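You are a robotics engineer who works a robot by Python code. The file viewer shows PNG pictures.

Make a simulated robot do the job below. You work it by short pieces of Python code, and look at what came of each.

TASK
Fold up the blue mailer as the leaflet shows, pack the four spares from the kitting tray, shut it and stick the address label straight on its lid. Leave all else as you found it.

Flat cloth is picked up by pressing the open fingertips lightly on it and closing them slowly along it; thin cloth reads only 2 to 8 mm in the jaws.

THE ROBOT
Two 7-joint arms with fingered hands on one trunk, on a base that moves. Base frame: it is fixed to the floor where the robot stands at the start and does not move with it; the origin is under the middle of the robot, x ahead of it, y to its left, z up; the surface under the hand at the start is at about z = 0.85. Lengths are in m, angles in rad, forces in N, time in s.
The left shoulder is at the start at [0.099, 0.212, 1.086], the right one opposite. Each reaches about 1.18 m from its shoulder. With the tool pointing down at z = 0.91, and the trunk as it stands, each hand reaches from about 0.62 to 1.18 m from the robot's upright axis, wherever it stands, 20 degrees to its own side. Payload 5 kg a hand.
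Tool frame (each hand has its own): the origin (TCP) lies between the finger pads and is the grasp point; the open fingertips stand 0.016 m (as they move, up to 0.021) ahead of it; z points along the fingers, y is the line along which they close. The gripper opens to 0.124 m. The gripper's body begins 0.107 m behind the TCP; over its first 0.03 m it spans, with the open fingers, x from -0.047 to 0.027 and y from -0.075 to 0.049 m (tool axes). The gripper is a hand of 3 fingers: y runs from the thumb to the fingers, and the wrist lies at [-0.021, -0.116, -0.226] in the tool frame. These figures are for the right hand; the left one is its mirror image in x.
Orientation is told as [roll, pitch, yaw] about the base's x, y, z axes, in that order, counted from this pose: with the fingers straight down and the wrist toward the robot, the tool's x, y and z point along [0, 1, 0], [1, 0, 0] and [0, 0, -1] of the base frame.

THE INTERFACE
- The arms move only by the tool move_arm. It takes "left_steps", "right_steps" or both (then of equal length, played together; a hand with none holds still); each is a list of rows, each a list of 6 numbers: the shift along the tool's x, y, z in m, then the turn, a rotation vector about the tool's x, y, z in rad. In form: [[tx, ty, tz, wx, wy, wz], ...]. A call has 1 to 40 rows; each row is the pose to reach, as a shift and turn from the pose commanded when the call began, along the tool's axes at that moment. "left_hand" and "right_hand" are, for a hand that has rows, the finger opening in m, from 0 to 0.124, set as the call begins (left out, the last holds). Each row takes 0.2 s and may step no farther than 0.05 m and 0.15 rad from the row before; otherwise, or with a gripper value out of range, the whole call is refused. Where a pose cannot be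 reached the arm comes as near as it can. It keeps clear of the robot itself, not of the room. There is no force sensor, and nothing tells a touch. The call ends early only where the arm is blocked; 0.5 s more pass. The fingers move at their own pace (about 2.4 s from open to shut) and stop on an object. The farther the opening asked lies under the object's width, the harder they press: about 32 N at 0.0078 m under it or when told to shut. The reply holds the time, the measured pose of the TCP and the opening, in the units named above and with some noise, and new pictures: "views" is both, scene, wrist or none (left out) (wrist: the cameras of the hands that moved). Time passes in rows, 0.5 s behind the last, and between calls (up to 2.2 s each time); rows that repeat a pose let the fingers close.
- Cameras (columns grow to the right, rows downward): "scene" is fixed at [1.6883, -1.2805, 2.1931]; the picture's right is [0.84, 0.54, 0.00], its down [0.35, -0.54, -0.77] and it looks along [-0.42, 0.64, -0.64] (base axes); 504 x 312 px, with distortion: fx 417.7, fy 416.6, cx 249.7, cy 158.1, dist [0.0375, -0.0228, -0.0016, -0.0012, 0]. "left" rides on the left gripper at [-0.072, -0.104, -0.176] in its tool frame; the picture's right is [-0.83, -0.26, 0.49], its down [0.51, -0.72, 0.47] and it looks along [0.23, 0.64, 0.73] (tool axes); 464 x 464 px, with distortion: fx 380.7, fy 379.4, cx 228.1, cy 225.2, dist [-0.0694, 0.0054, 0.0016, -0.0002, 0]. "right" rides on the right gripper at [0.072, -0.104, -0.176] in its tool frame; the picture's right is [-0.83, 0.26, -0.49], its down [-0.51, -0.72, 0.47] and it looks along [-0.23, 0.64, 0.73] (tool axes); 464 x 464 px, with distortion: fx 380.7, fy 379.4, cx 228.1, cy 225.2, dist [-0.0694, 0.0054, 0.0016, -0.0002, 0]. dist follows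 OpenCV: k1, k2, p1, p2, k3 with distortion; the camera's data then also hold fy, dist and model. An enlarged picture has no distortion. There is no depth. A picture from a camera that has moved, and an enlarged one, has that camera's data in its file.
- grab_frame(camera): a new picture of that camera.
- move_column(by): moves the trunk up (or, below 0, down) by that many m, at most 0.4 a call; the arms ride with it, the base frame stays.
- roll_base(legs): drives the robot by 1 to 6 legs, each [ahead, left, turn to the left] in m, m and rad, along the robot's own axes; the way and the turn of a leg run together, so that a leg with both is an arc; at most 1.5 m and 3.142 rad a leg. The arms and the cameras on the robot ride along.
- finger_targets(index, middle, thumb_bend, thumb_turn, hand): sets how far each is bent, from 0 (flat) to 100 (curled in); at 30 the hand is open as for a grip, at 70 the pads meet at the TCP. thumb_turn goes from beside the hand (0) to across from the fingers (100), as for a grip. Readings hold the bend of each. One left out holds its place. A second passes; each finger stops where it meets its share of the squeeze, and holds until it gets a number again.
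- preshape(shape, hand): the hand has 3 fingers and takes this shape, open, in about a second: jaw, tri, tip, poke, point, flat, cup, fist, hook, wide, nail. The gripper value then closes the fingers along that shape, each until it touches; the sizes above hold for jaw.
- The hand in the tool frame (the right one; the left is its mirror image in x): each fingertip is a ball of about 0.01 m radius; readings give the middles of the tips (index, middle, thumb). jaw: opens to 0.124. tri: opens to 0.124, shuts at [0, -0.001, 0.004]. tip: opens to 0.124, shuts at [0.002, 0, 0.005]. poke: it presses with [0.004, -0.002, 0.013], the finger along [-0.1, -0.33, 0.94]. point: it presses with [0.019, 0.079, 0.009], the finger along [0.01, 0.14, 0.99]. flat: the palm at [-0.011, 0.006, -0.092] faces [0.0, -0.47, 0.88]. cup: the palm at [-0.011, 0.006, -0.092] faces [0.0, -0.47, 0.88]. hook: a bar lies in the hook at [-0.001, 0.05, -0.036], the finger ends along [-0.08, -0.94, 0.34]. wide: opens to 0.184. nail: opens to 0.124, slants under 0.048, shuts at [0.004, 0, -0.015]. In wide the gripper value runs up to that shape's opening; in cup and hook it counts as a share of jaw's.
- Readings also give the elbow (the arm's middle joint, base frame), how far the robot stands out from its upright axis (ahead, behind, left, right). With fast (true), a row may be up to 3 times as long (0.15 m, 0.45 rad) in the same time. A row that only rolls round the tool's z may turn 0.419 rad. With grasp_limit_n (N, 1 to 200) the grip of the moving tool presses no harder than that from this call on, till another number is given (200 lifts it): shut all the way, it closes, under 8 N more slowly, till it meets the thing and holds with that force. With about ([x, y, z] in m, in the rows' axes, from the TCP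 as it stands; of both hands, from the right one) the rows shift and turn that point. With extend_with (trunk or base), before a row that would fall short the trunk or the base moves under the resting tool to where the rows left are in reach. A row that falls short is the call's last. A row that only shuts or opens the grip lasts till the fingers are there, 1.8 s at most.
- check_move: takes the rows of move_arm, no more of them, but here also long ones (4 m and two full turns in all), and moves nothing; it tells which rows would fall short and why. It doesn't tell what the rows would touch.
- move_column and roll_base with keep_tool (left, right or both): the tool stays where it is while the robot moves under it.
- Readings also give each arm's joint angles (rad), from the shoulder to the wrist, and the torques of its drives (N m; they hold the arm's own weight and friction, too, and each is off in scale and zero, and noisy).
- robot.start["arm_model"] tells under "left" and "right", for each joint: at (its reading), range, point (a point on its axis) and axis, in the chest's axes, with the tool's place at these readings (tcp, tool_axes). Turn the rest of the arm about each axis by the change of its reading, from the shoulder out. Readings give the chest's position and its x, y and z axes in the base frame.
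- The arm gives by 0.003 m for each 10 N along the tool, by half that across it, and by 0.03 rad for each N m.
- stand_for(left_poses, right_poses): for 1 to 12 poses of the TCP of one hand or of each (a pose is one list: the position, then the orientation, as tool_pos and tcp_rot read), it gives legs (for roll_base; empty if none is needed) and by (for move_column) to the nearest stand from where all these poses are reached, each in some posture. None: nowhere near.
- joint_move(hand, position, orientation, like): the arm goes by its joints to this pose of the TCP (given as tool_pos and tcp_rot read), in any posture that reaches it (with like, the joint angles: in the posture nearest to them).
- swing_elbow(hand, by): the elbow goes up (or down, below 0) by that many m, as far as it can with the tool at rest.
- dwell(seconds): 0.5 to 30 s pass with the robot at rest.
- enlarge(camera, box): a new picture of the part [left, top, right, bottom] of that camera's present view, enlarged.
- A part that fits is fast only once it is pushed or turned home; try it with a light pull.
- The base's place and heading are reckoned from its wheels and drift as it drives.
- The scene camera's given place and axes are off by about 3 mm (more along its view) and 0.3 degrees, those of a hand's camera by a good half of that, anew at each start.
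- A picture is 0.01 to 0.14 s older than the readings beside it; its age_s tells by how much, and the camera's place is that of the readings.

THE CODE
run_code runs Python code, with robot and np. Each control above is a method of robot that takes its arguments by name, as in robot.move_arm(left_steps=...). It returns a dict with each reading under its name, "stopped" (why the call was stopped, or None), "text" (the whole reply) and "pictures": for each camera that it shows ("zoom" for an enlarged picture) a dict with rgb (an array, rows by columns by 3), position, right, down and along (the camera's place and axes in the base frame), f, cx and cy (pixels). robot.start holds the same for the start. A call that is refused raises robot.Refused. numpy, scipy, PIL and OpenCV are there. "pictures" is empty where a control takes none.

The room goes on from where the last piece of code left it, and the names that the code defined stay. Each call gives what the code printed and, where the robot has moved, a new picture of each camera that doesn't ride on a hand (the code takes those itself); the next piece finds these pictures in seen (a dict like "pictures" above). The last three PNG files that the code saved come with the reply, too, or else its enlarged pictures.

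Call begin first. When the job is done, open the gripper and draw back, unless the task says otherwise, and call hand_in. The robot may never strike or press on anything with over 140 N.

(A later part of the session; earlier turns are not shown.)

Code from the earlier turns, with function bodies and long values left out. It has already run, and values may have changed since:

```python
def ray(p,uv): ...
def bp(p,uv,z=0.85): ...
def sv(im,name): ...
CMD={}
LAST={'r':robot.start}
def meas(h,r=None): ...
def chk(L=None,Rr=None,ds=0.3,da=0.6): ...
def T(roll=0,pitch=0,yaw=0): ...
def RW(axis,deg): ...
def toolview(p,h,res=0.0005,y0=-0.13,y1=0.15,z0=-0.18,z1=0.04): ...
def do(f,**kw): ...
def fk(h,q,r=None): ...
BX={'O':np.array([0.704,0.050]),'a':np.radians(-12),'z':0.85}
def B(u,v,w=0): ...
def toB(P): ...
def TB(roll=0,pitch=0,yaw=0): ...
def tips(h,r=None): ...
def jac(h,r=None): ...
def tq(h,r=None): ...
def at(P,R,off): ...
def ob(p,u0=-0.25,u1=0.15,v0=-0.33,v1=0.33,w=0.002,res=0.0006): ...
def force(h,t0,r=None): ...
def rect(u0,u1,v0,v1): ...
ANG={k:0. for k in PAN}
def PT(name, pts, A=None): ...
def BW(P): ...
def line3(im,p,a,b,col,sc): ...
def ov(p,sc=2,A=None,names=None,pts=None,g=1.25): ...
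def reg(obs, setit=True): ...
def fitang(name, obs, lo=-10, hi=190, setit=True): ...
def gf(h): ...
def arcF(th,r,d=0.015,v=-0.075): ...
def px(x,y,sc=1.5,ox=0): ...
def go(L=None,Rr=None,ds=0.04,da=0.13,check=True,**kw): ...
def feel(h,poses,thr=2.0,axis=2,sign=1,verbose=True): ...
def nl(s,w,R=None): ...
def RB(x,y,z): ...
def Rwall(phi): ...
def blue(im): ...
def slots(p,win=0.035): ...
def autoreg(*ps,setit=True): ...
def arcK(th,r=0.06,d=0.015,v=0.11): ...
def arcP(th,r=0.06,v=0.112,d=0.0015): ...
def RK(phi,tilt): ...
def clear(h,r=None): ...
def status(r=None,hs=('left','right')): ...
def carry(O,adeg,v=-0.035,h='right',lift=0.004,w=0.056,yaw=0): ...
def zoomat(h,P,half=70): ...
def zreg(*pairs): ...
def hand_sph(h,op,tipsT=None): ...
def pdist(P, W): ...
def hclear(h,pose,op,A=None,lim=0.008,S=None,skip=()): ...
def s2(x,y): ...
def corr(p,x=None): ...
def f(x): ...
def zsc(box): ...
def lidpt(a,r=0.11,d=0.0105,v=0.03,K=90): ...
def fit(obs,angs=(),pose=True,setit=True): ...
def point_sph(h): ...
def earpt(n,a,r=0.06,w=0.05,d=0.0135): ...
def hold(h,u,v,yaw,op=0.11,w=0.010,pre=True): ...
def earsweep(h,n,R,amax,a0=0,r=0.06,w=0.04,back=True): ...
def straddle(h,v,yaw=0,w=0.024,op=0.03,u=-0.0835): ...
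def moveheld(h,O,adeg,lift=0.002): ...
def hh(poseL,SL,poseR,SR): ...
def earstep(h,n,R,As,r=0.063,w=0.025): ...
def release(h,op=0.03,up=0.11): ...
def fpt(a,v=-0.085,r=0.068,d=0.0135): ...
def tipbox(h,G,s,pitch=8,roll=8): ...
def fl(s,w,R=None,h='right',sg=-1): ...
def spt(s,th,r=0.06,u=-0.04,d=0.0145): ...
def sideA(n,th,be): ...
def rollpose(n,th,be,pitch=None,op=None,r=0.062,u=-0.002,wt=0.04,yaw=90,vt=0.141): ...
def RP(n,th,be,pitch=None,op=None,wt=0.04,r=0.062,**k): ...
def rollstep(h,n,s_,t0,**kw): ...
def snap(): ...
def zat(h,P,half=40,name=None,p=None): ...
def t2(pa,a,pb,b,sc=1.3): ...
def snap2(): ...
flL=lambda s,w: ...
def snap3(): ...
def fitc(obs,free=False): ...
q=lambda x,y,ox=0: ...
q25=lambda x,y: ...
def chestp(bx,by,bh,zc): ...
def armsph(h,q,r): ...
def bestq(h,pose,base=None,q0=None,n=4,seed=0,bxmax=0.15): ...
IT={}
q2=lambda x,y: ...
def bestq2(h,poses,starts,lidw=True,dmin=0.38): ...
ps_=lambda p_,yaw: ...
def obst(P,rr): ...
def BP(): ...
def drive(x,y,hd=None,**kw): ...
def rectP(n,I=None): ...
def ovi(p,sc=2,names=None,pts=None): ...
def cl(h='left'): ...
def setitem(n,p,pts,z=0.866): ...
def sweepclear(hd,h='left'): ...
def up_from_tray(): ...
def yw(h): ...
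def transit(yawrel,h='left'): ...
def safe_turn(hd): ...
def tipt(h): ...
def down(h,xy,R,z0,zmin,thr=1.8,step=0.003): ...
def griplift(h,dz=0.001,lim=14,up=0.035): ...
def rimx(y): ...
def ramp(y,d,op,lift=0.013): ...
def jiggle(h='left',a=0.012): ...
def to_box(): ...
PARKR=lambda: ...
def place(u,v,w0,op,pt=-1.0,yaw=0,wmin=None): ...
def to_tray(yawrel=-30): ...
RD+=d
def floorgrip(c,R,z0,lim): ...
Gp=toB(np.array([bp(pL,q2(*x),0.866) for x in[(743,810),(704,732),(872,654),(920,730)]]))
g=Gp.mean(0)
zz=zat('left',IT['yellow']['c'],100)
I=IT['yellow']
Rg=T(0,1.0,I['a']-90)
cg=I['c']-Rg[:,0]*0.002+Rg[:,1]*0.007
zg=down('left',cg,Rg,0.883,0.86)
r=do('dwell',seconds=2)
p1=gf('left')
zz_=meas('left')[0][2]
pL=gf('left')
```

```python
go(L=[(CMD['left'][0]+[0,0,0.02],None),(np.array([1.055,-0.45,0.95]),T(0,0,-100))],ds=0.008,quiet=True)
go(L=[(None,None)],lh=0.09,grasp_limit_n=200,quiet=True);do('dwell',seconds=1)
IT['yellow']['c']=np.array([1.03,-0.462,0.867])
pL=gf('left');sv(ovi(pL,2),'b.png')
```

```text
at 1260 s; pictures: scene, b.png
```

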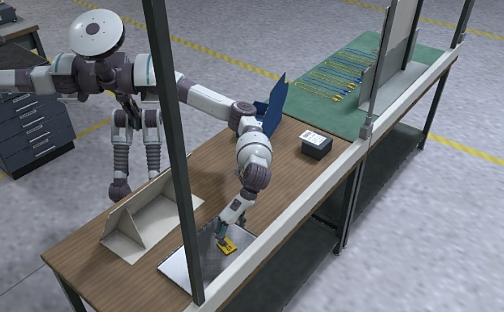

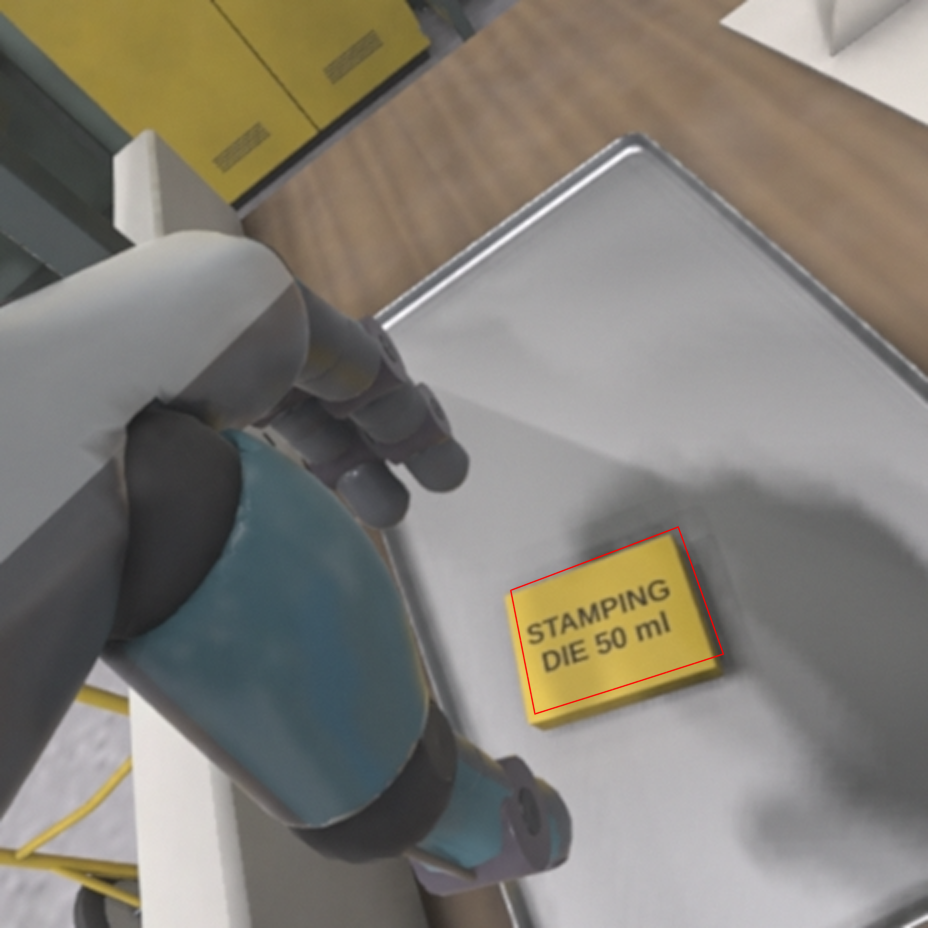

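```python
setitem('yellow',pL,[((713,666),0),((531,722),1),((505,595),2),((671,532),3)],z=0.867)
e_=[bp(pL,q2(*x),0.861) for x in[(385,535),(512,910)]];dx=np.mean([p[0]-rimx(p[1]) for p in e_]);print(dx);RD[0]+=dx
I=IT['yellow'];Rg=T(0,-1.0,I['a']-90);cg=I['c']-Rg[:,0]*0.002
go(L=[(np.r_[cg[:2],0.90],Rg)],lh=0.064,ds=0.02,quiet=True);print(cl())
floorgrip(cg,Rg,0.877,14)
z0,c_,Rr_=ramp(-0.50,0.030,0.064)
p1=gf('left')
floorgrip(c_,Rr_,z0+0.006,22)
zz=zat('left',CMD['left'][0]+Rr_[:,1]*0.025,45)
go(L=[(CMD['left'][0]+[0,0,0.018],None),(CMD['left'][0]+[-0.04,0,0.018],None)],ds=0.006,quiet=True)
ok=jiggle();sv(ov(p1,1.5,names=[]),'b.png')
```

```text
yellow [ 1.0335 -0.461   0.867 ] -19.0 shift [0.0035 0.001 ] res [-1.5 -0.4  0.9 -1.   0.4  0.4  0.2  0.9]
0.0010104302001878729
{'stand': 0.157, 'post': 0.214, 'rail': 0.061, 'lid': 0.105, 'table': 0.153}
0.874 0.9 [0.8713 0.8706 0.8698] [-1.6  0.3 -0.5]
0.871 0.9 [0.8683 0.8676 0.8668] [-0.9 -0.8 -0. ]
0.868 2.3 [0.8665 0.8659 0.8653] [-0.9  1.2  2.9]
grip 0.046 [0.8662 0.8654 0.8664] [ 0.7723 -0.2052  0.    ]
held 0.046 {'stand': 0.14, 'post': 0.174, 'rail': 0.024, 'lid': 0.14, 'table': 0.128}
0.8733 0.1 [0.8692 0.8697 0.8686] [ 1.2 -3.4 -0.9]
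0.8703 1.4 [0.8675 0.868  0.8669] [ 0.9 -1.8 -0.7]
0.8673 2.8 [0.8657 0.8662 0.8669] [ 1.3 -1.   4.7]
grip 0.0444 [0.8677 0.8678 0.8695] [0.1237 2.008  2.3   ]
0.0445 0.0445
at 1286 s; pictures: scene, a.png, b.png
```

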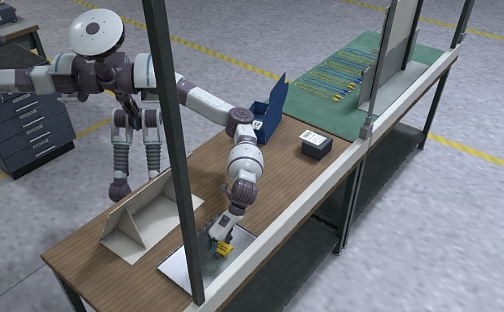

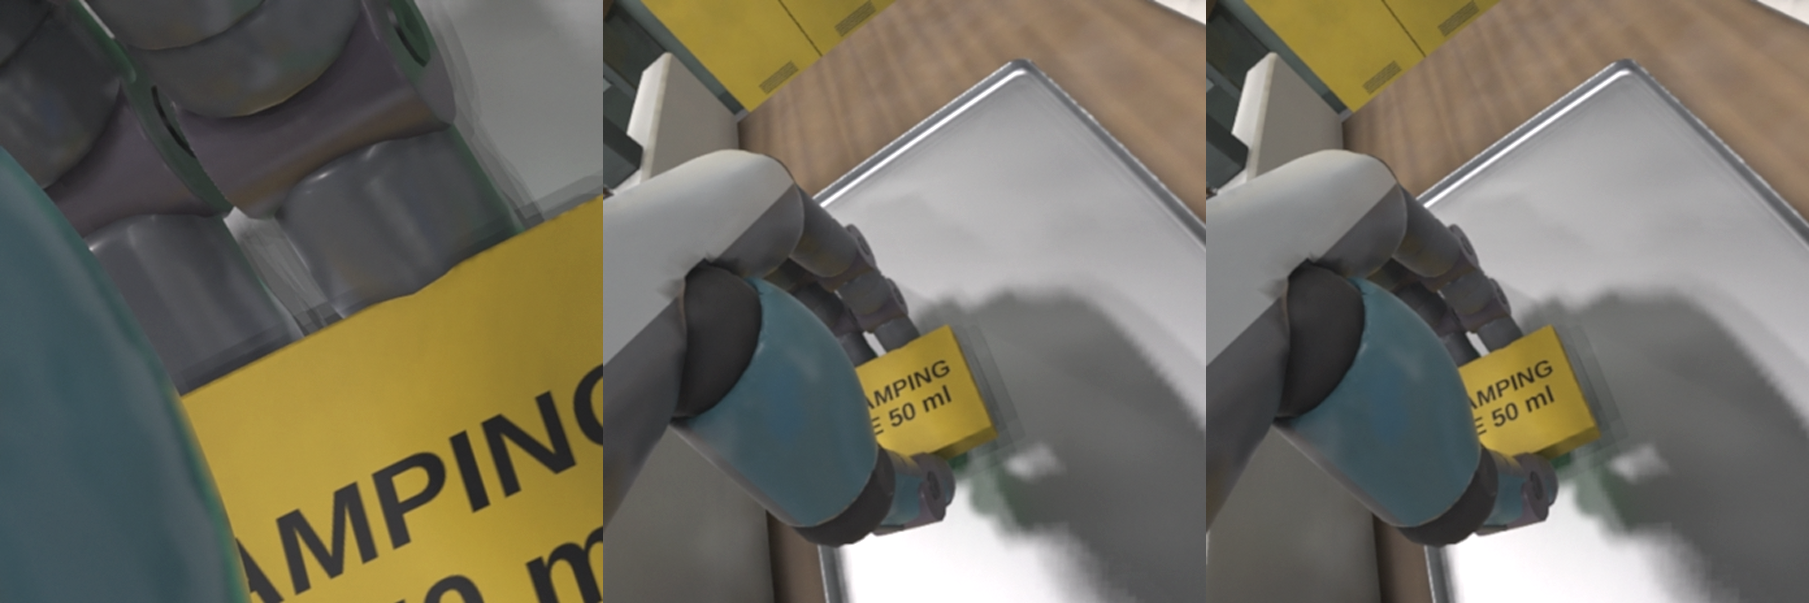

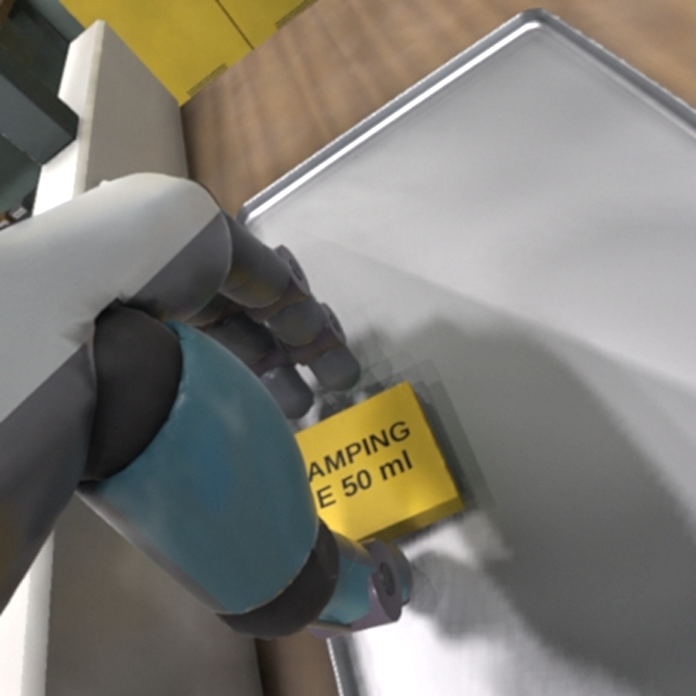

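```python
to_box();pL=gf('left');sv(ov(pL,2),'b.png')
```

```text
{'stand': 0.161, 'post': 0.185, 'rail': 0.16, 'lid': 0.141, 'table': 0.25}
{'stand': 0.264, 'post': 0.467, 'rail': 0.424, 'lid': 0.137, 'table': 0.302}
{'stand': 0.263, 'post': 0.467, 'rail': 0.424, 'lid': 0.058, 'table': 0.302} [0.8049, 0.0521, 1.263]
base [0.1134, -0.0824, 0.172] None [0.658, 0.272, 0.742, 0.765]
left pos [0.669  0.3338 1.2696] rpy [0.003 0.004 0.205] open 0.0425 err [ 0.9656  0.1672 -0.4   ] ang 0.005 q [2.22, 1.152, -0.993, 2.084, 1.428, -1.772, 0.881] elb [0.299, 0.5978, 1.2484]
  clearance (table,stand) [('left', 0.434, 0.677)]
0.0425
at 1300 s; pictures: scene, b.png
```

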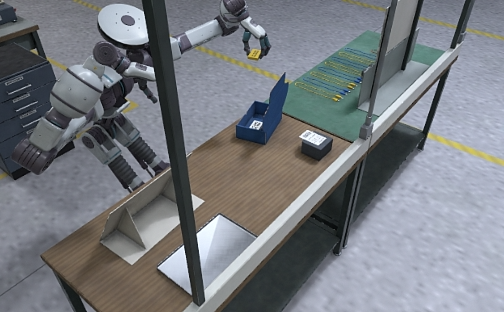

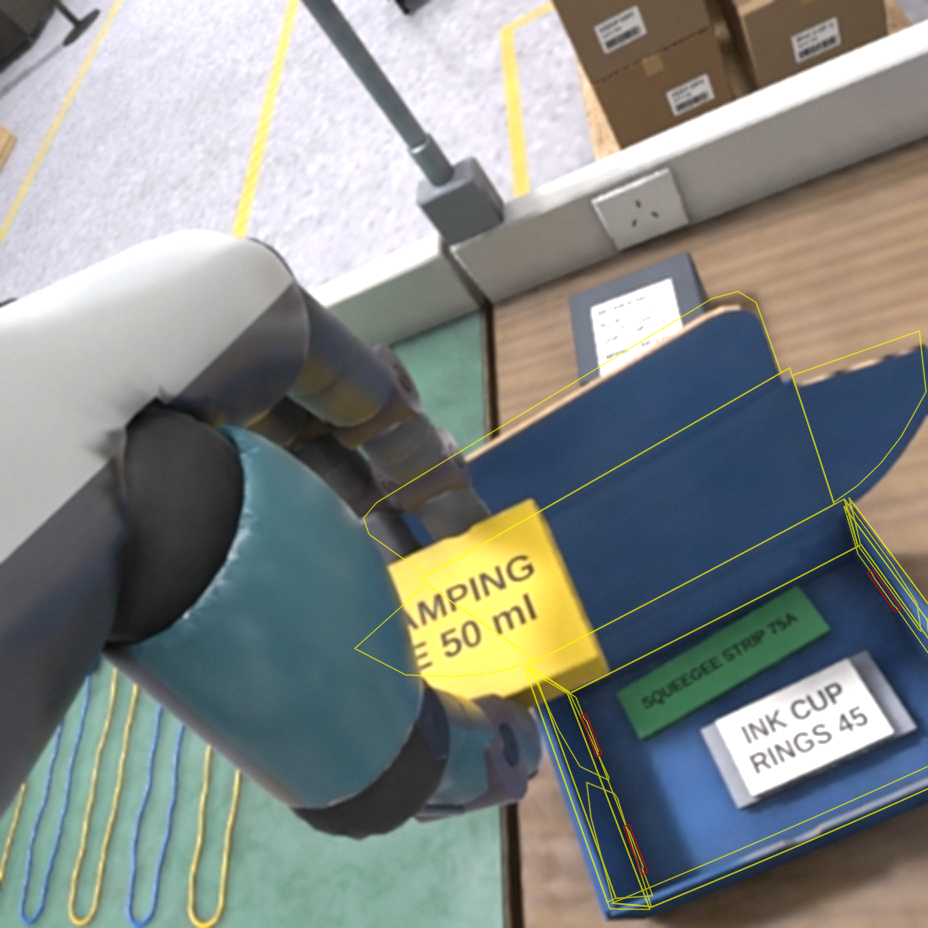

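```python
fitc([(pL,q2(847,501),(1,-1,1)),(pL,q2(607,917),(-1,1,1))])
Gp=toB(np.array([bp(pL,q2(*x),0.879) for x in[(754,796),(714,722),(849,659),(895,731)]]));print(Gp,Gp.mean(0))
g=Gp.mean(0)
go(L=[(B(g[0],g[1],0.18),TB(0,-1,0))],ds=0.018,quiet=True)
pL=place(g[0]+0.001,g[1]-0.002,0.044,0.058,wmin=0.035)
```

```text
O [0.7105 0.3148] a 12.05 [0.1285 0.0825] res [1.3 1.2]
[[-0.0457  0.0223  0.029 ]
 [ 0.0083  0.0242  0.029 ]
 [ 0.0065 -0.0771  0.029 ]
 [-0.0459 -0.0771  0.029 ]] [-0.0192 -0.0269  0.029 ]
th2/F:-0
0.897 0.3 [0.8928 0.893  0.8929] [-1.3  0.8  1.5]
0.894 0.6 [0.8901 0.8903 0.8902] [-1.7  0.3  2.3]
0.891 1.7 [0.8882 0.8883 0.8877] [0.1 0.3 3.8]
at 1314 s; pictures: scene, b.png
```

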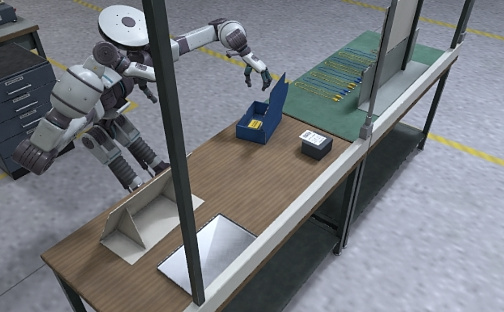

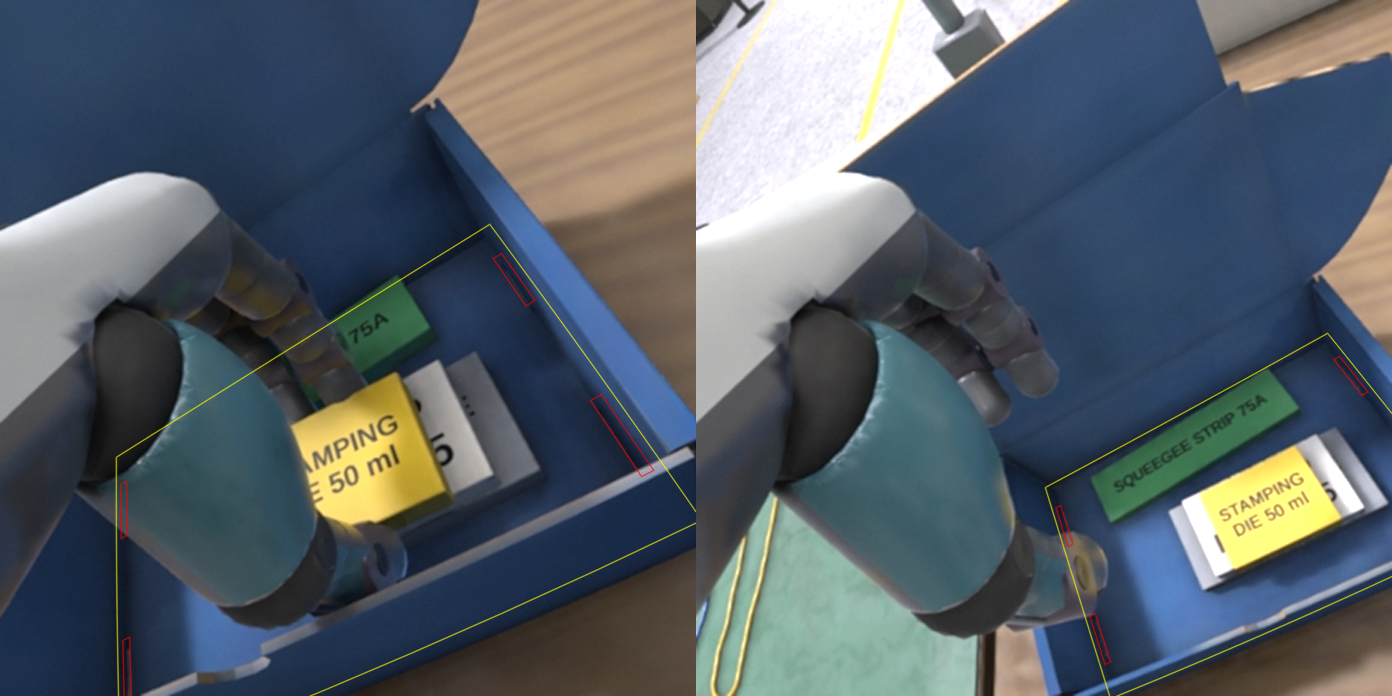

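```python
go(L=[(B(-0.14,0.10,0.40),TB(0,-10,-15))],lh=0.01,ds=0.03,quiet=True)
tgt=B(-0.79,0.0)
drive(tgt[0],tgt[1],BX['a'])
print(BP(),tgt)
go(L=[(B(-0.17,0.19,0.27),TB(0,-28,-38))],Rr=[(B(-0.17,-0.19,0.27),TB(0,-28,38))],ds=0.03)
pL=gf('left');pR=gf('right');sv(np.hstack([ov(p,2) for p in(pL,pR)]),'b.png')
```

```text
base [-0.0612, 0.1475, 0.211] None [0.572, 0.274, 0.772, 0.766]
[-0.0612  0.1475  0.211 ] [-0.0621  0.1499  0.85  ]
left pos [0.5049 0.4654 1.1194] rpy [-0.001 -0.49  -0.452] open 0.0119 err [ 0.3385  0.2305 -0.6   ] ang 0.002 q [1.792, 1.382, -1.054, 2.368, 1.236, -0.698, 0.492] elb [-0.0085, 0.8486, 1.1775]
right pos [0.5869 0.094  1.1174] rpy [-0.001 -0.485  0.876] open 0.0103 err [ 3.0069  0.4574 -2.6   ] ang 0.004 q [1.696, 1.37, -0.951, 2.372, 1.222, -0.726, 0.497] elb [0.2825, -0.4704, 1.167]
  clearance (table,stand) [('left', 0.384, 0.878), ('right', 0.315, 0.317)]
at 1323 s; pictures: scene, b.png
```

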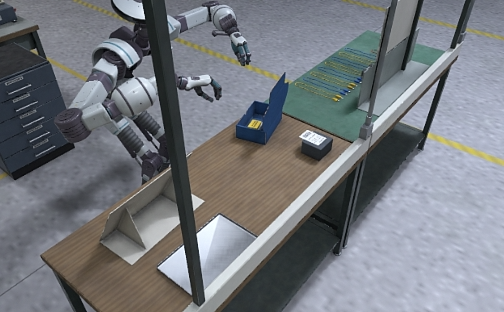

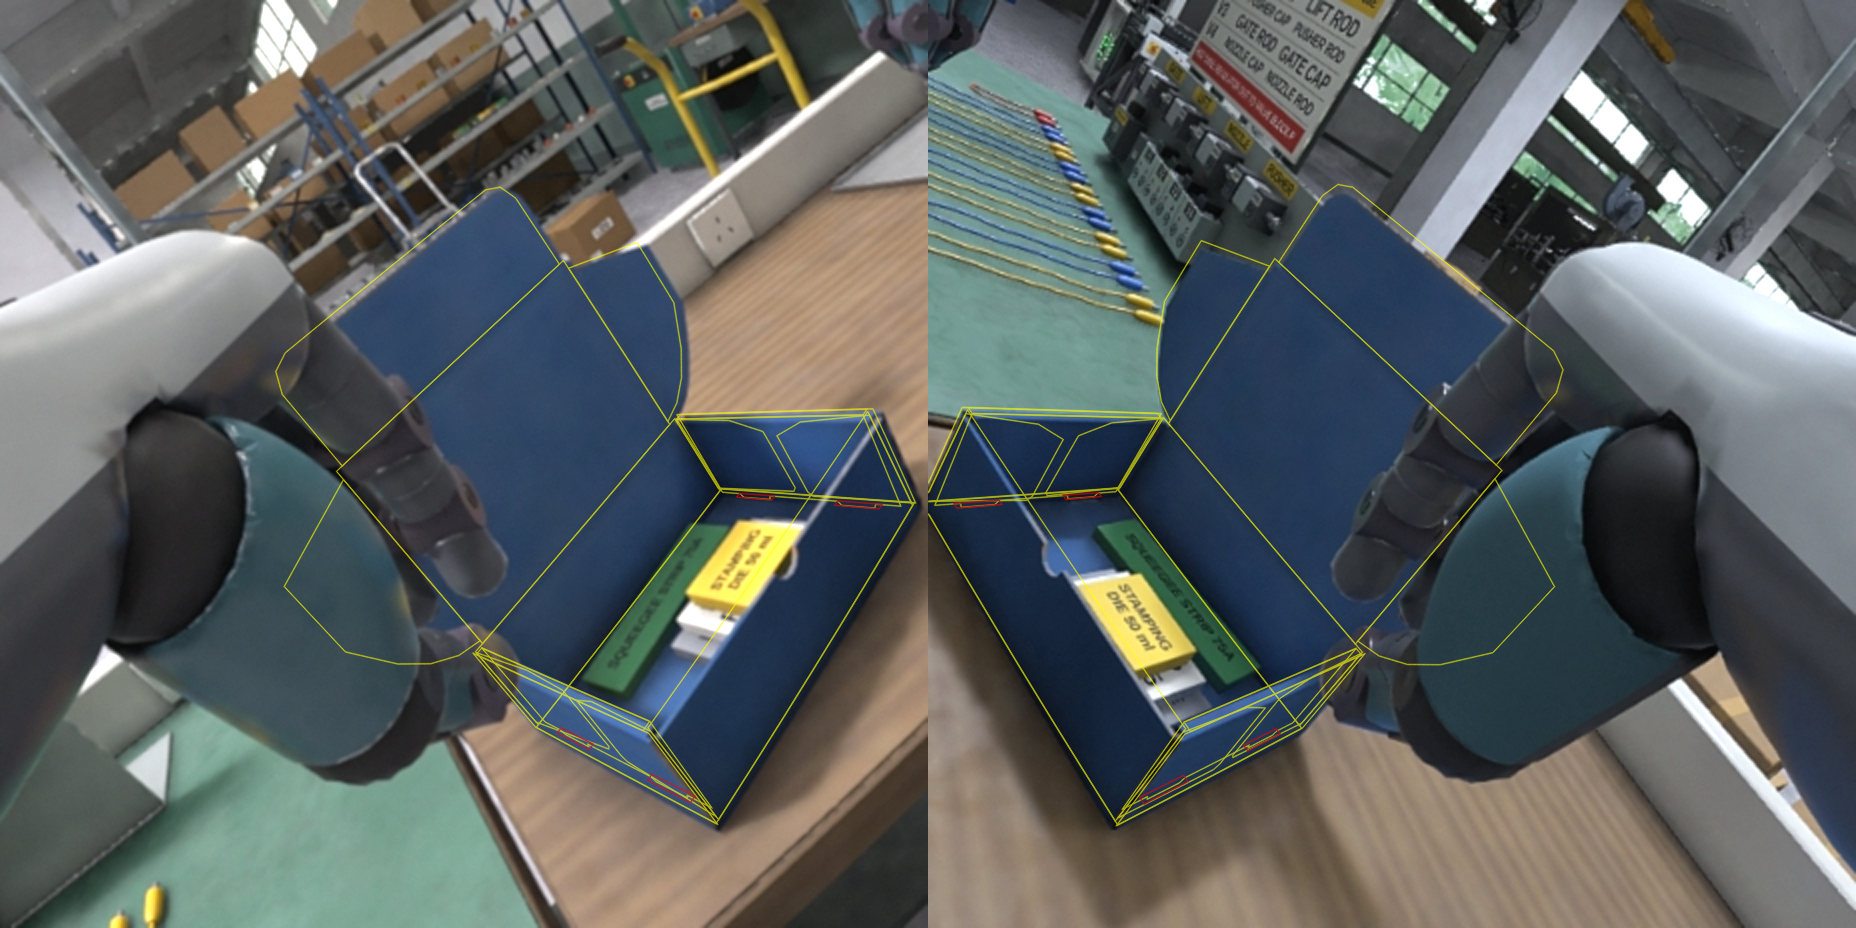

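```python
fitc([(pL,q2(879,413),(-1,-1,1)),(pL,q2(677,418),(1,-1,1)),(pL,q2(655,738),(-1,1,1)),(pL,q2(719,828),(-1,1,0)),(pR,q2(964-928,412),(-1,1,1)),(pR,q2(1163-928,418),(1,1,1)),(pR,q2(1182-928,733),(-1,-1,1)),(pR,q2(1117-928,829),(-1,-1,0))],True)
Z=[zat('left',B(0.083,-0.118,0.085),36),zat('left',B(0.088,-0.125,0.235),40),zat('right',B(0.083,0.118,0.085),36),zat('right',B(0.088,0.125,0.235),40)]
sv(np.vstack([np.hstack([ov(z,1.6,names=[],g=1.7) for z in Z[i:i+2]]) for i in(0,2)]),'a.png')
```

```text
O [0.7107 0.3143] a 11.89 [0.1271 0.0817] res [2.6 1.4 2.2 2.1 1.5 1.9 2.  1.3]
at 1323 s; pictures: a.png
```

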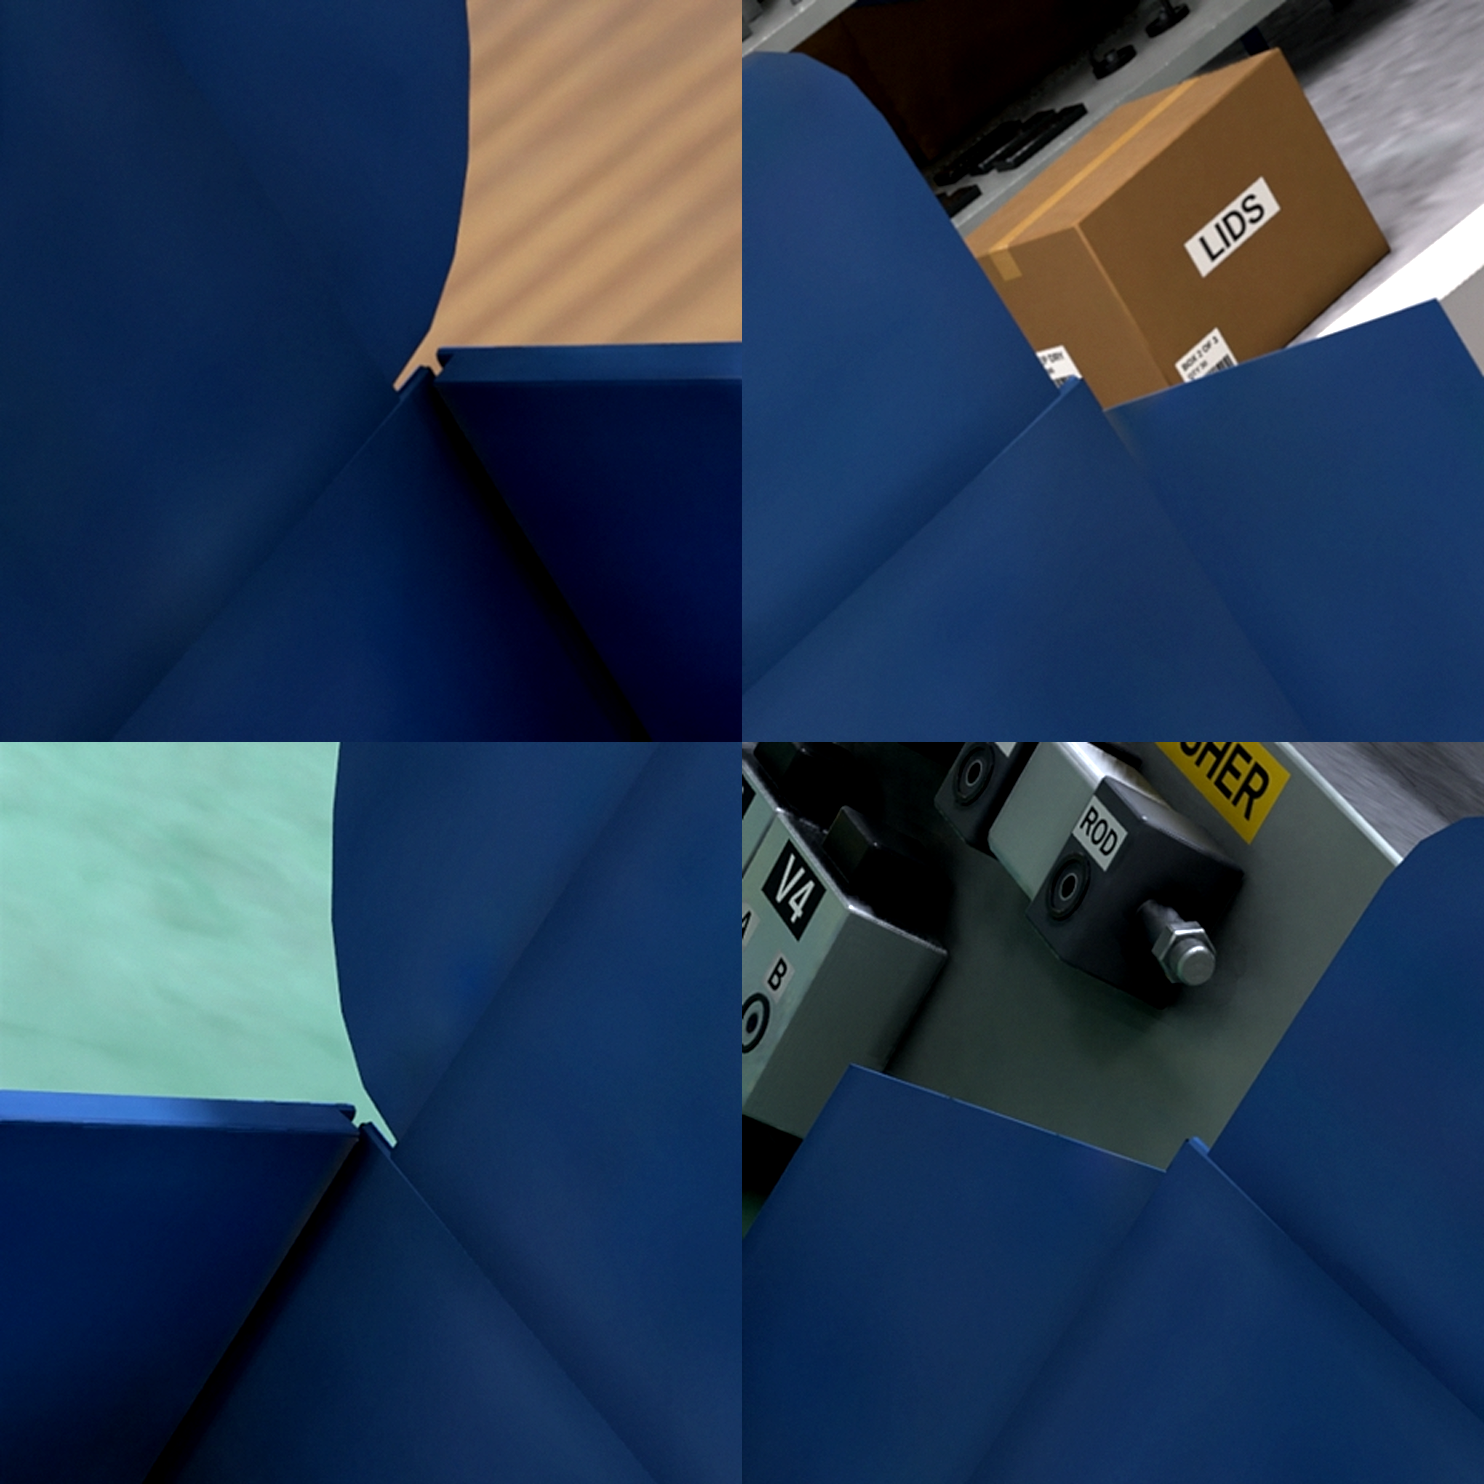

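```python
def onu(p,xy,sc,ufun):
    o,v=ray(p,(np.array(xy)+.5)/sc-.5);o_=toB(o);v_=toB(o+v)-o_
    t=0.3
    for _ in range(5):t=(ufun((o_+t*v_)[2])-o_[0])/v_[0]
    return (o_+t*v_).round(4)
uf=lambda w:0.0805+w*0.035
for nm,i,xy in[('R wing root',0,(394,391)),('R wing p1',0,(431,330)),('R wing p2',0,(456,252)),('R wall top',0,(425,367)),('R spine in',0,(437,382)),('R top root',1,(1106-742,411)),('R lid corner',1,(1079-742,380)),('R wing tip',1,(1438-742,299)),('R tuck',1,(805-742,54)),
 ('L wing root',2,(397,1146-742)),('L wing p1',2,(363,1086-742)),('L spine in',2,(358,1136-742)),('L top root',3,(1167-742,1171-742)),('L lid corner',3,(1189-742,1139-742)),('L wing tip',3,(851-742,1066-742)),('L tuck',3,(1467-742,818-742))]:
    print(nm,onu(Z[i],xy,1.6,uf))
HW=0.0015
def wingpose(s,th,phi=None,op=None,r=0.056,h=0.085,beta=18,tilt=15):
    n='wL' if s>0 else 'wR'
    if phi is None: phi=np.interp(th,[0,10,22,45,62,80,92,105],[0,7,13,14,14,9,4,0])
    A={n:th,'lid':phi+(90-ANG['K'])*0}
    Th=PT(n,[(0.162+h,s*(0.118+r),-0.0135)],A)[0]
    b=np.radians(beta);t=np.radians(tilt)
    y=np.array([np.cos(b),-s*np.sin(b),0]);z=np.array([-np.sin(b)*np.cos(t),-s*np.cos(b)*np.cos(t),-np.sin(t)])
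    R=RW([0,0,1],np.degrees(BX['a']))@np.c_[np.cross(y,z),y,z]
    ub=PT('lid',[(0.162+h,0,-0.0135)],{'lid':0})[0][0]
    if op is None: op=0.075 if th<88 else (ub-Th[0])/np.cos(b)-0.021+np.interp(th,[88,100],[0.008,0])
    return at(B(*Th),R,[0,-(op/2+0.0105),0.004]),op,A
ANG.update(K=88.5,lid=0,F=89)
for th in(-12,0,20,45,70,90,105,120,138):
    ps,op,A=wingpose(1,th,phi=0 if th<0 else None);A['wL']=max(th,0)
    print(th,round(op,3),toB(ps[0]),hclear('left',ps,op,A,lim=0.006),'|',hh(ps,hand_sph('left',op),(B(-0.0835,0.05,0.03),TB(0,0,0)),hand_sph('right',0.003)))
P0=wingpose(1,-15,phi=0)[0];P1=(P0[0]+B(0,0.07,0.03)-B(0,0,0),P0[1])
chk(L=[(B(-0.02,0.30,0.25),TB(0,-40,-50)),P1,P0]+[wingpose(1,th)[0] for th in(0,45,90,138)])
```

```text
R wing root [ 0.0833 -0.1211  0.0794]
R wing p1 [ 0.0834 -0.1338  0.0815]
R wing p2 [ 0.0836 -0.1464  0.0874]
R wall top [ 0.0832 -0.1288  0.0779]
R spine in [ 0.0831 -0.1293  0.0744]
R top root [ 0.0886 -0.1205  0.2324]
R lid corner [ 0.0889 -0.1192  0.2393]
R wing tip [ 0.0877 -0.1943  0.2056]
R tuck [ 0.0913 -0.1082  0.3079]
L wing root [0.0834 0.1137 0.0835]
L wing p1 [0.0835 0.1257 0.0858]
L spine in [0.0833 0.1213 0.0792]
L top root [0.0887 0.1121 0.2342]
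L lid corner [0.0889 0.1118 0.2407]
L wing tip [0.0878 0.1813 0.2088]
L tuck [0.0913 0.0999 0.3082]
-12 0.075 [0.158  0.1588 0.1668]  | thT-idx1 168
0 0.075 [0.1467 0.1628 0.1671] thT/wL:0 th2/wL:2 | thT-idx1 162
20 0.075 [0.1091 0.1641 0.1649] thT/wL:0 | thT-palm 136
45 0.075 [0.0832 0.156  0.159 ] thT/wL:1 | thT-palm 111
70 0.075 [0.0685 0.1387 0.1576] thT/wL:1 | thT-palm 89
90 0.066 [0.0659 0.1217 0.1641] thT/wL:1 | thT-palm 79
105 0.054 [0.0655 0.1087 0.169 ] idxT/lid:-3 midT/lid:0 thT/wL:0 | thT-palm 75
120 0.051 [0.0666 0.0942 0.1689] idxT/lid:-3 midT/lid:0 thT/wL:0 | thT-idx1 70
138 0.043 [0.0705 0.0792 0.1687] idxT/lid:-3 midT/lid:-0 thT/wL:0 | thT-idx1 69
every row is in reach
left fingertips at the last pose, as now bent (base frame): [[0.777, 0.398, 1.025], [0.779, 0.404, 1.002], [0.748, 0.405, 1.018]]
at 1323 s; pictures: scene
```

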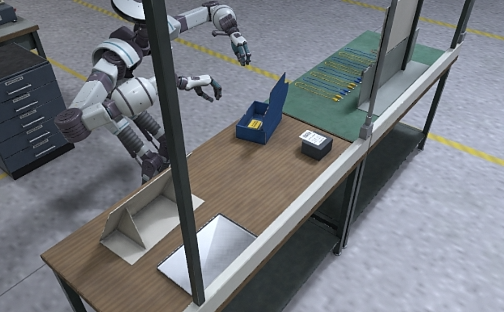

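```python
def anchor(h,v,w=0.03,press=0.009,yaw=0):
    k='Rr' if h=='right' else 'L';hk='rh' if h=='right' else 'lh'
    go(**{k:[(B(-0.10,v,0.15),TB(0,0,yaw))],hk:0.025},quiet=True,ds=0.03)
    go(**{k:[(B(-0.0825,v,0.11),None),(B(-0.0825,v,w),None)]},ds=0.02,quiet=True)
    go(**{k:[(None,None)],hk:0.0},grasp_limit_n=200,quiet=True);do('dwell',seconds=0.7)
    t0=tq(h);G=CMD[h];go(**{k:[(G[0]-[0,0,press],None)]},ds=0.004);print('press',-force(h,t0).round(1));return G
go(L=[(B(-0.10,0.32,0.27),TB(0,-40,-45))],lh=0.075,ds=0.03,quiet=True)
GA=anchor('right',0.06,w=0.035)
go(L=[(B(0.05,0.30,0.23),P1[1]),P1],ds=0.025)
go(L=[P0],ds=0.015)
pL=gf('left');pR=gf('right');z1=zsc([225,65,315,155])
sv(np.hstack([ov(p,1.5,pts=tips('left')) for p in(pL,pR)]),'b.png');sv(ov(z1,2),'a.png')
```

```text
right pos [0.6174 0.3557 0.8833] rpy [ 0.    -0.007  0.205] open 0.0029 err [-0.2009 -0.2709  7.3   ] ang 0.007 q [1.751, 0.456, -1.372, 1.953, 0.646, -1.623, 1.389] elb [0.5124, -0.1264, 1.051]
  clearance (table,stand) [('right', 0.137, 0.191)]
press [ 1.4  1.  11.1]
left pos [0.8216 0.5699 1.0468] rpy [-1.309 -0.002 -0.106] open 0.0722 err [ 0.5147 -0.0116  0.042 ] ang 0.002 q [1.759, 0.616, -0.988, 0.757, 2.436, -1.203, -0.026] elb [0.3034, 0.6988, 1.0798]
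  clearance (table,stand) [('left', 0.158, 0.934)]
left pos [0.8369 0.5018 1.0161] rpy [-1.309 -0.002 -0.106] open 0.0722 err [ 1.3961  0.3873 -0.658 ] ang 0.002 q [1.707, 0.579, -0.998, 0.857, 2.414, -1.079, -0.007] elb [0.3072, 0.6845, 1.0539]
  clearance (table,stand) [('left', 0.128, 0.924)]
at 1340 s; pictures: scene, b.png, a.png
```

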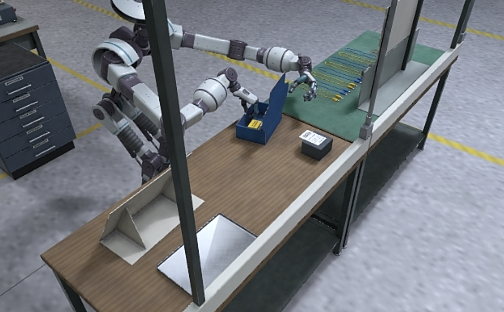

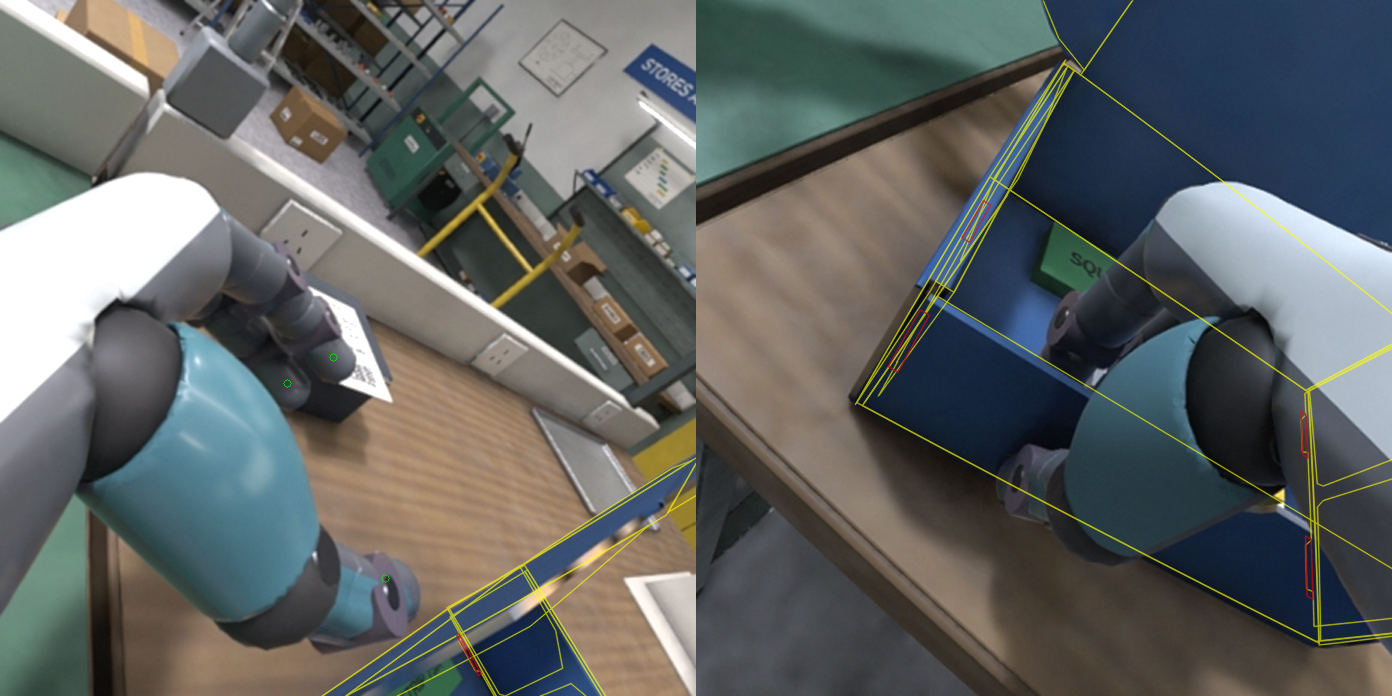

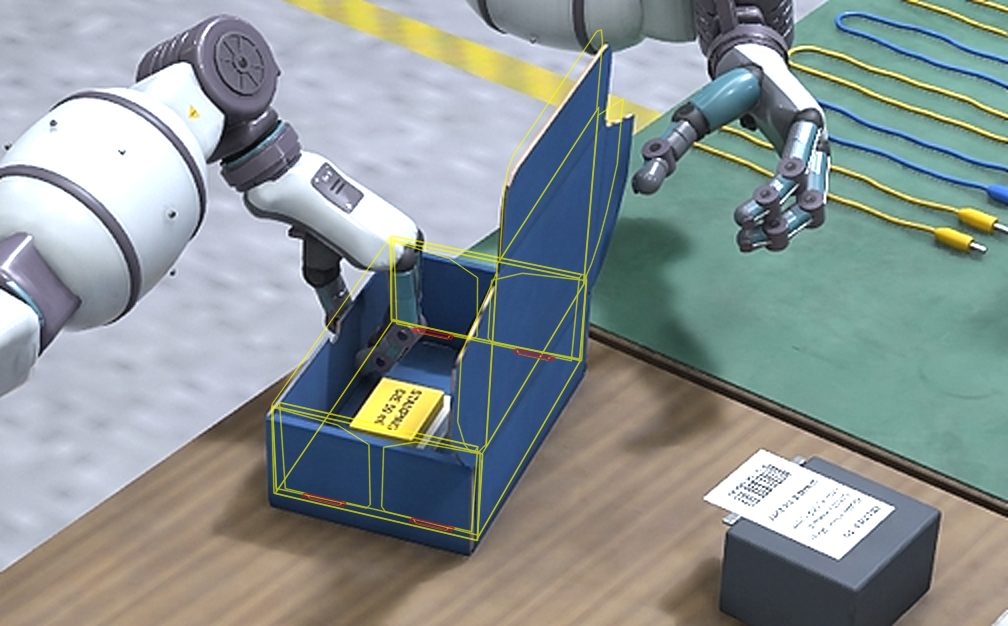

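```python
def wingstep(h,s,th,t0,**k):
    kk='Rr' if h=='right' else 'L';hk='rh' if h=='right' else 'lh'
    ps,op,A=wingpose(s,th,**k);r=go(**{kk:[ps],hk:op},ds=0.006,quiet=True)
    print(th,'F',(-force(h,t0)).round(1),'err',((meas(h)[0]-CMD[h][0])*1000).round(1),'op %.3f/%.3f'%(op,r[h+'_opening']),toB(tips(h))[[0,2]].ravel().round(3));return A
t0=tq('left');ims=[];ims2=[]
for th in(0,12,25,40,55,70,82,92):
    A=wingstep('left',1,th,t0)
    if th in(25,55,92):ims.append(ov(gf('left'),1.3,A,names=['lid','wL','SL','K']));ims2.append(ov(zsc([240,70,305,135]),1.2,names=[]))
sv(np.hstack(ims),'b.png');sv(np.hstack(ims2),'a.png')
```

```text
0 F [ 0.2 -0.9 -0.1] err [ 0.7 -0.7  0.2] op 0.075/0.075 [0.189 0.141 0.173 0.1   0.173 0.167]
12 F [ 3.3 -2.8  0.5] err [ 1.   1.1 -0.8] op 0.075/0.078 [0.166 0.144 0.172 0.076 0.176 0.165]
25 F [ 6.3 -2.5  1. ] err [ 0.9 -0.5 -0.4] op 0.075/0.074 [0.145 0.142 0.169 0.057 0.173 0.162]
40 F [ 8.3 -3.7  1.7] err [ 2.   0.9 -0.1] op 0.075/0.074 [0.132 0.138 0.166 0.044 0.17  0.159]
55 F [ 6.3 -2.6  3.1] err [1.7 3.4 0.3] op 0.075/0.075 [0.12  0.132 0.164 0.03  0.164 0.157]
70 F [ 7.5 -3.5  2.6] err [ 0.9  0.6 -0.5] op 0.075/0.076 [0.111 0.118 0.163 0.021 0.151 0.156]
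82 F [ 2.1 -2.1  2.6] err [1.4 0.8 0.4] op 0.075/0.076 [0.111 0.107 0.167 0.021 0.142 0.16 ]
92 F [ 2.6 -3.9  2. ] err [ 0.7  0.  -1.1] op 0.064/0.051 [0.094 0.105 0.171 0.038 0.127 0.164]
at 1350 s; pictures: scene, b.png, a.png
```

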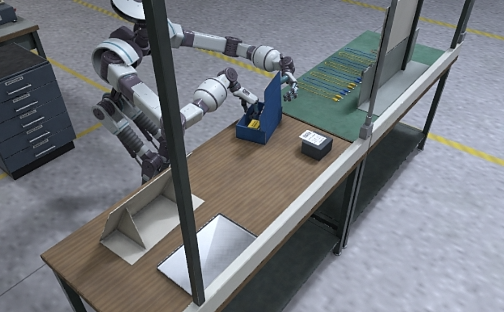

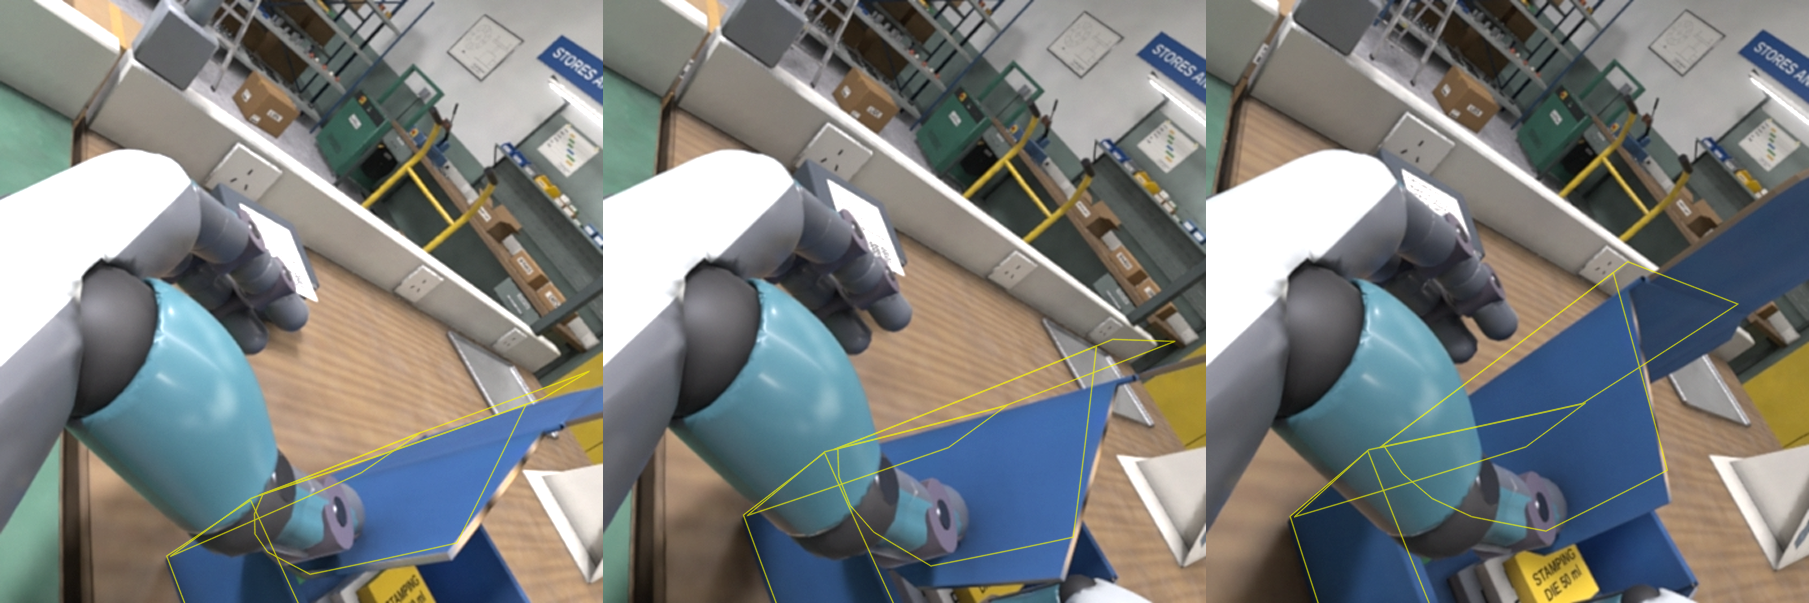

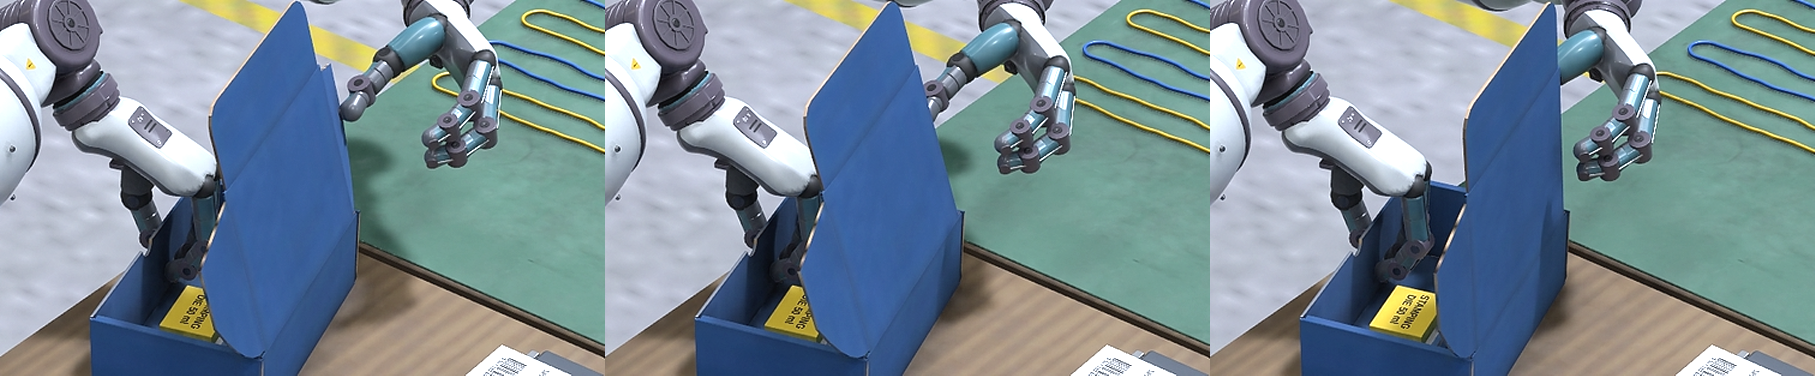

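```python
ims=[]
for th in(102,113,124,133,139):
    A=wingstep('left',1,th,t0)
do('dwell',seconds=1);p1=gf('left');print(LAST['r']['left_opening'],toB(tips('left')))
for th in(125,110,95,80):
    ps,op,_=wingpose(1,th,phi=0,op=0.07);go(L=[ps],lh=op,ds=0.008,quiet=True)
p2=gf('left')
sv(np.hstack([ov(p1,2,A,names=['lid','wL','SL','K']),ov(p2,2,{'wL':92},names=['lid','wL','SL','K'])]),'b.png')
```

```text
102 F [ 1.8 -3.7  1.3] err [-0.   0.9 -2. ] op 0.055/0.058 [0.097 0.095 0.172 0.025 0.123 0.165]
113 F [ 3.1 -2.2  0.9] err [ 2.5 -0.3 -1.2] op 0.053/0.052 [0.101 0.082 0.174 0.032 0.108 0.165]
124 F [ 0.5 -1.6  2.3] err [1.7 2.1 0.1] op 0.050/0.049 [0.099 0.075 0.176 0.036 0.1   0.167]
133 F [-0.4 -0.8  2.2] err [ 0.3  1.3 -0.7] op 0.046/0.046 [0.097 0.068 0.175 0.036 0.092 0.167]
139 F [-0.3 -2.5  1.1] err [-0.   0.8  0.5] op 0.043/0.042 [0.097 0.064 0.175 0.04  0.085 0.168]
0.043 [[0.0979 0.0627 0.1754]
 [0.1001 0.0693 0.1526]
 [0.0392 0.0859 0.1682]]
at 1360 s; pictures: scene, b.png
```

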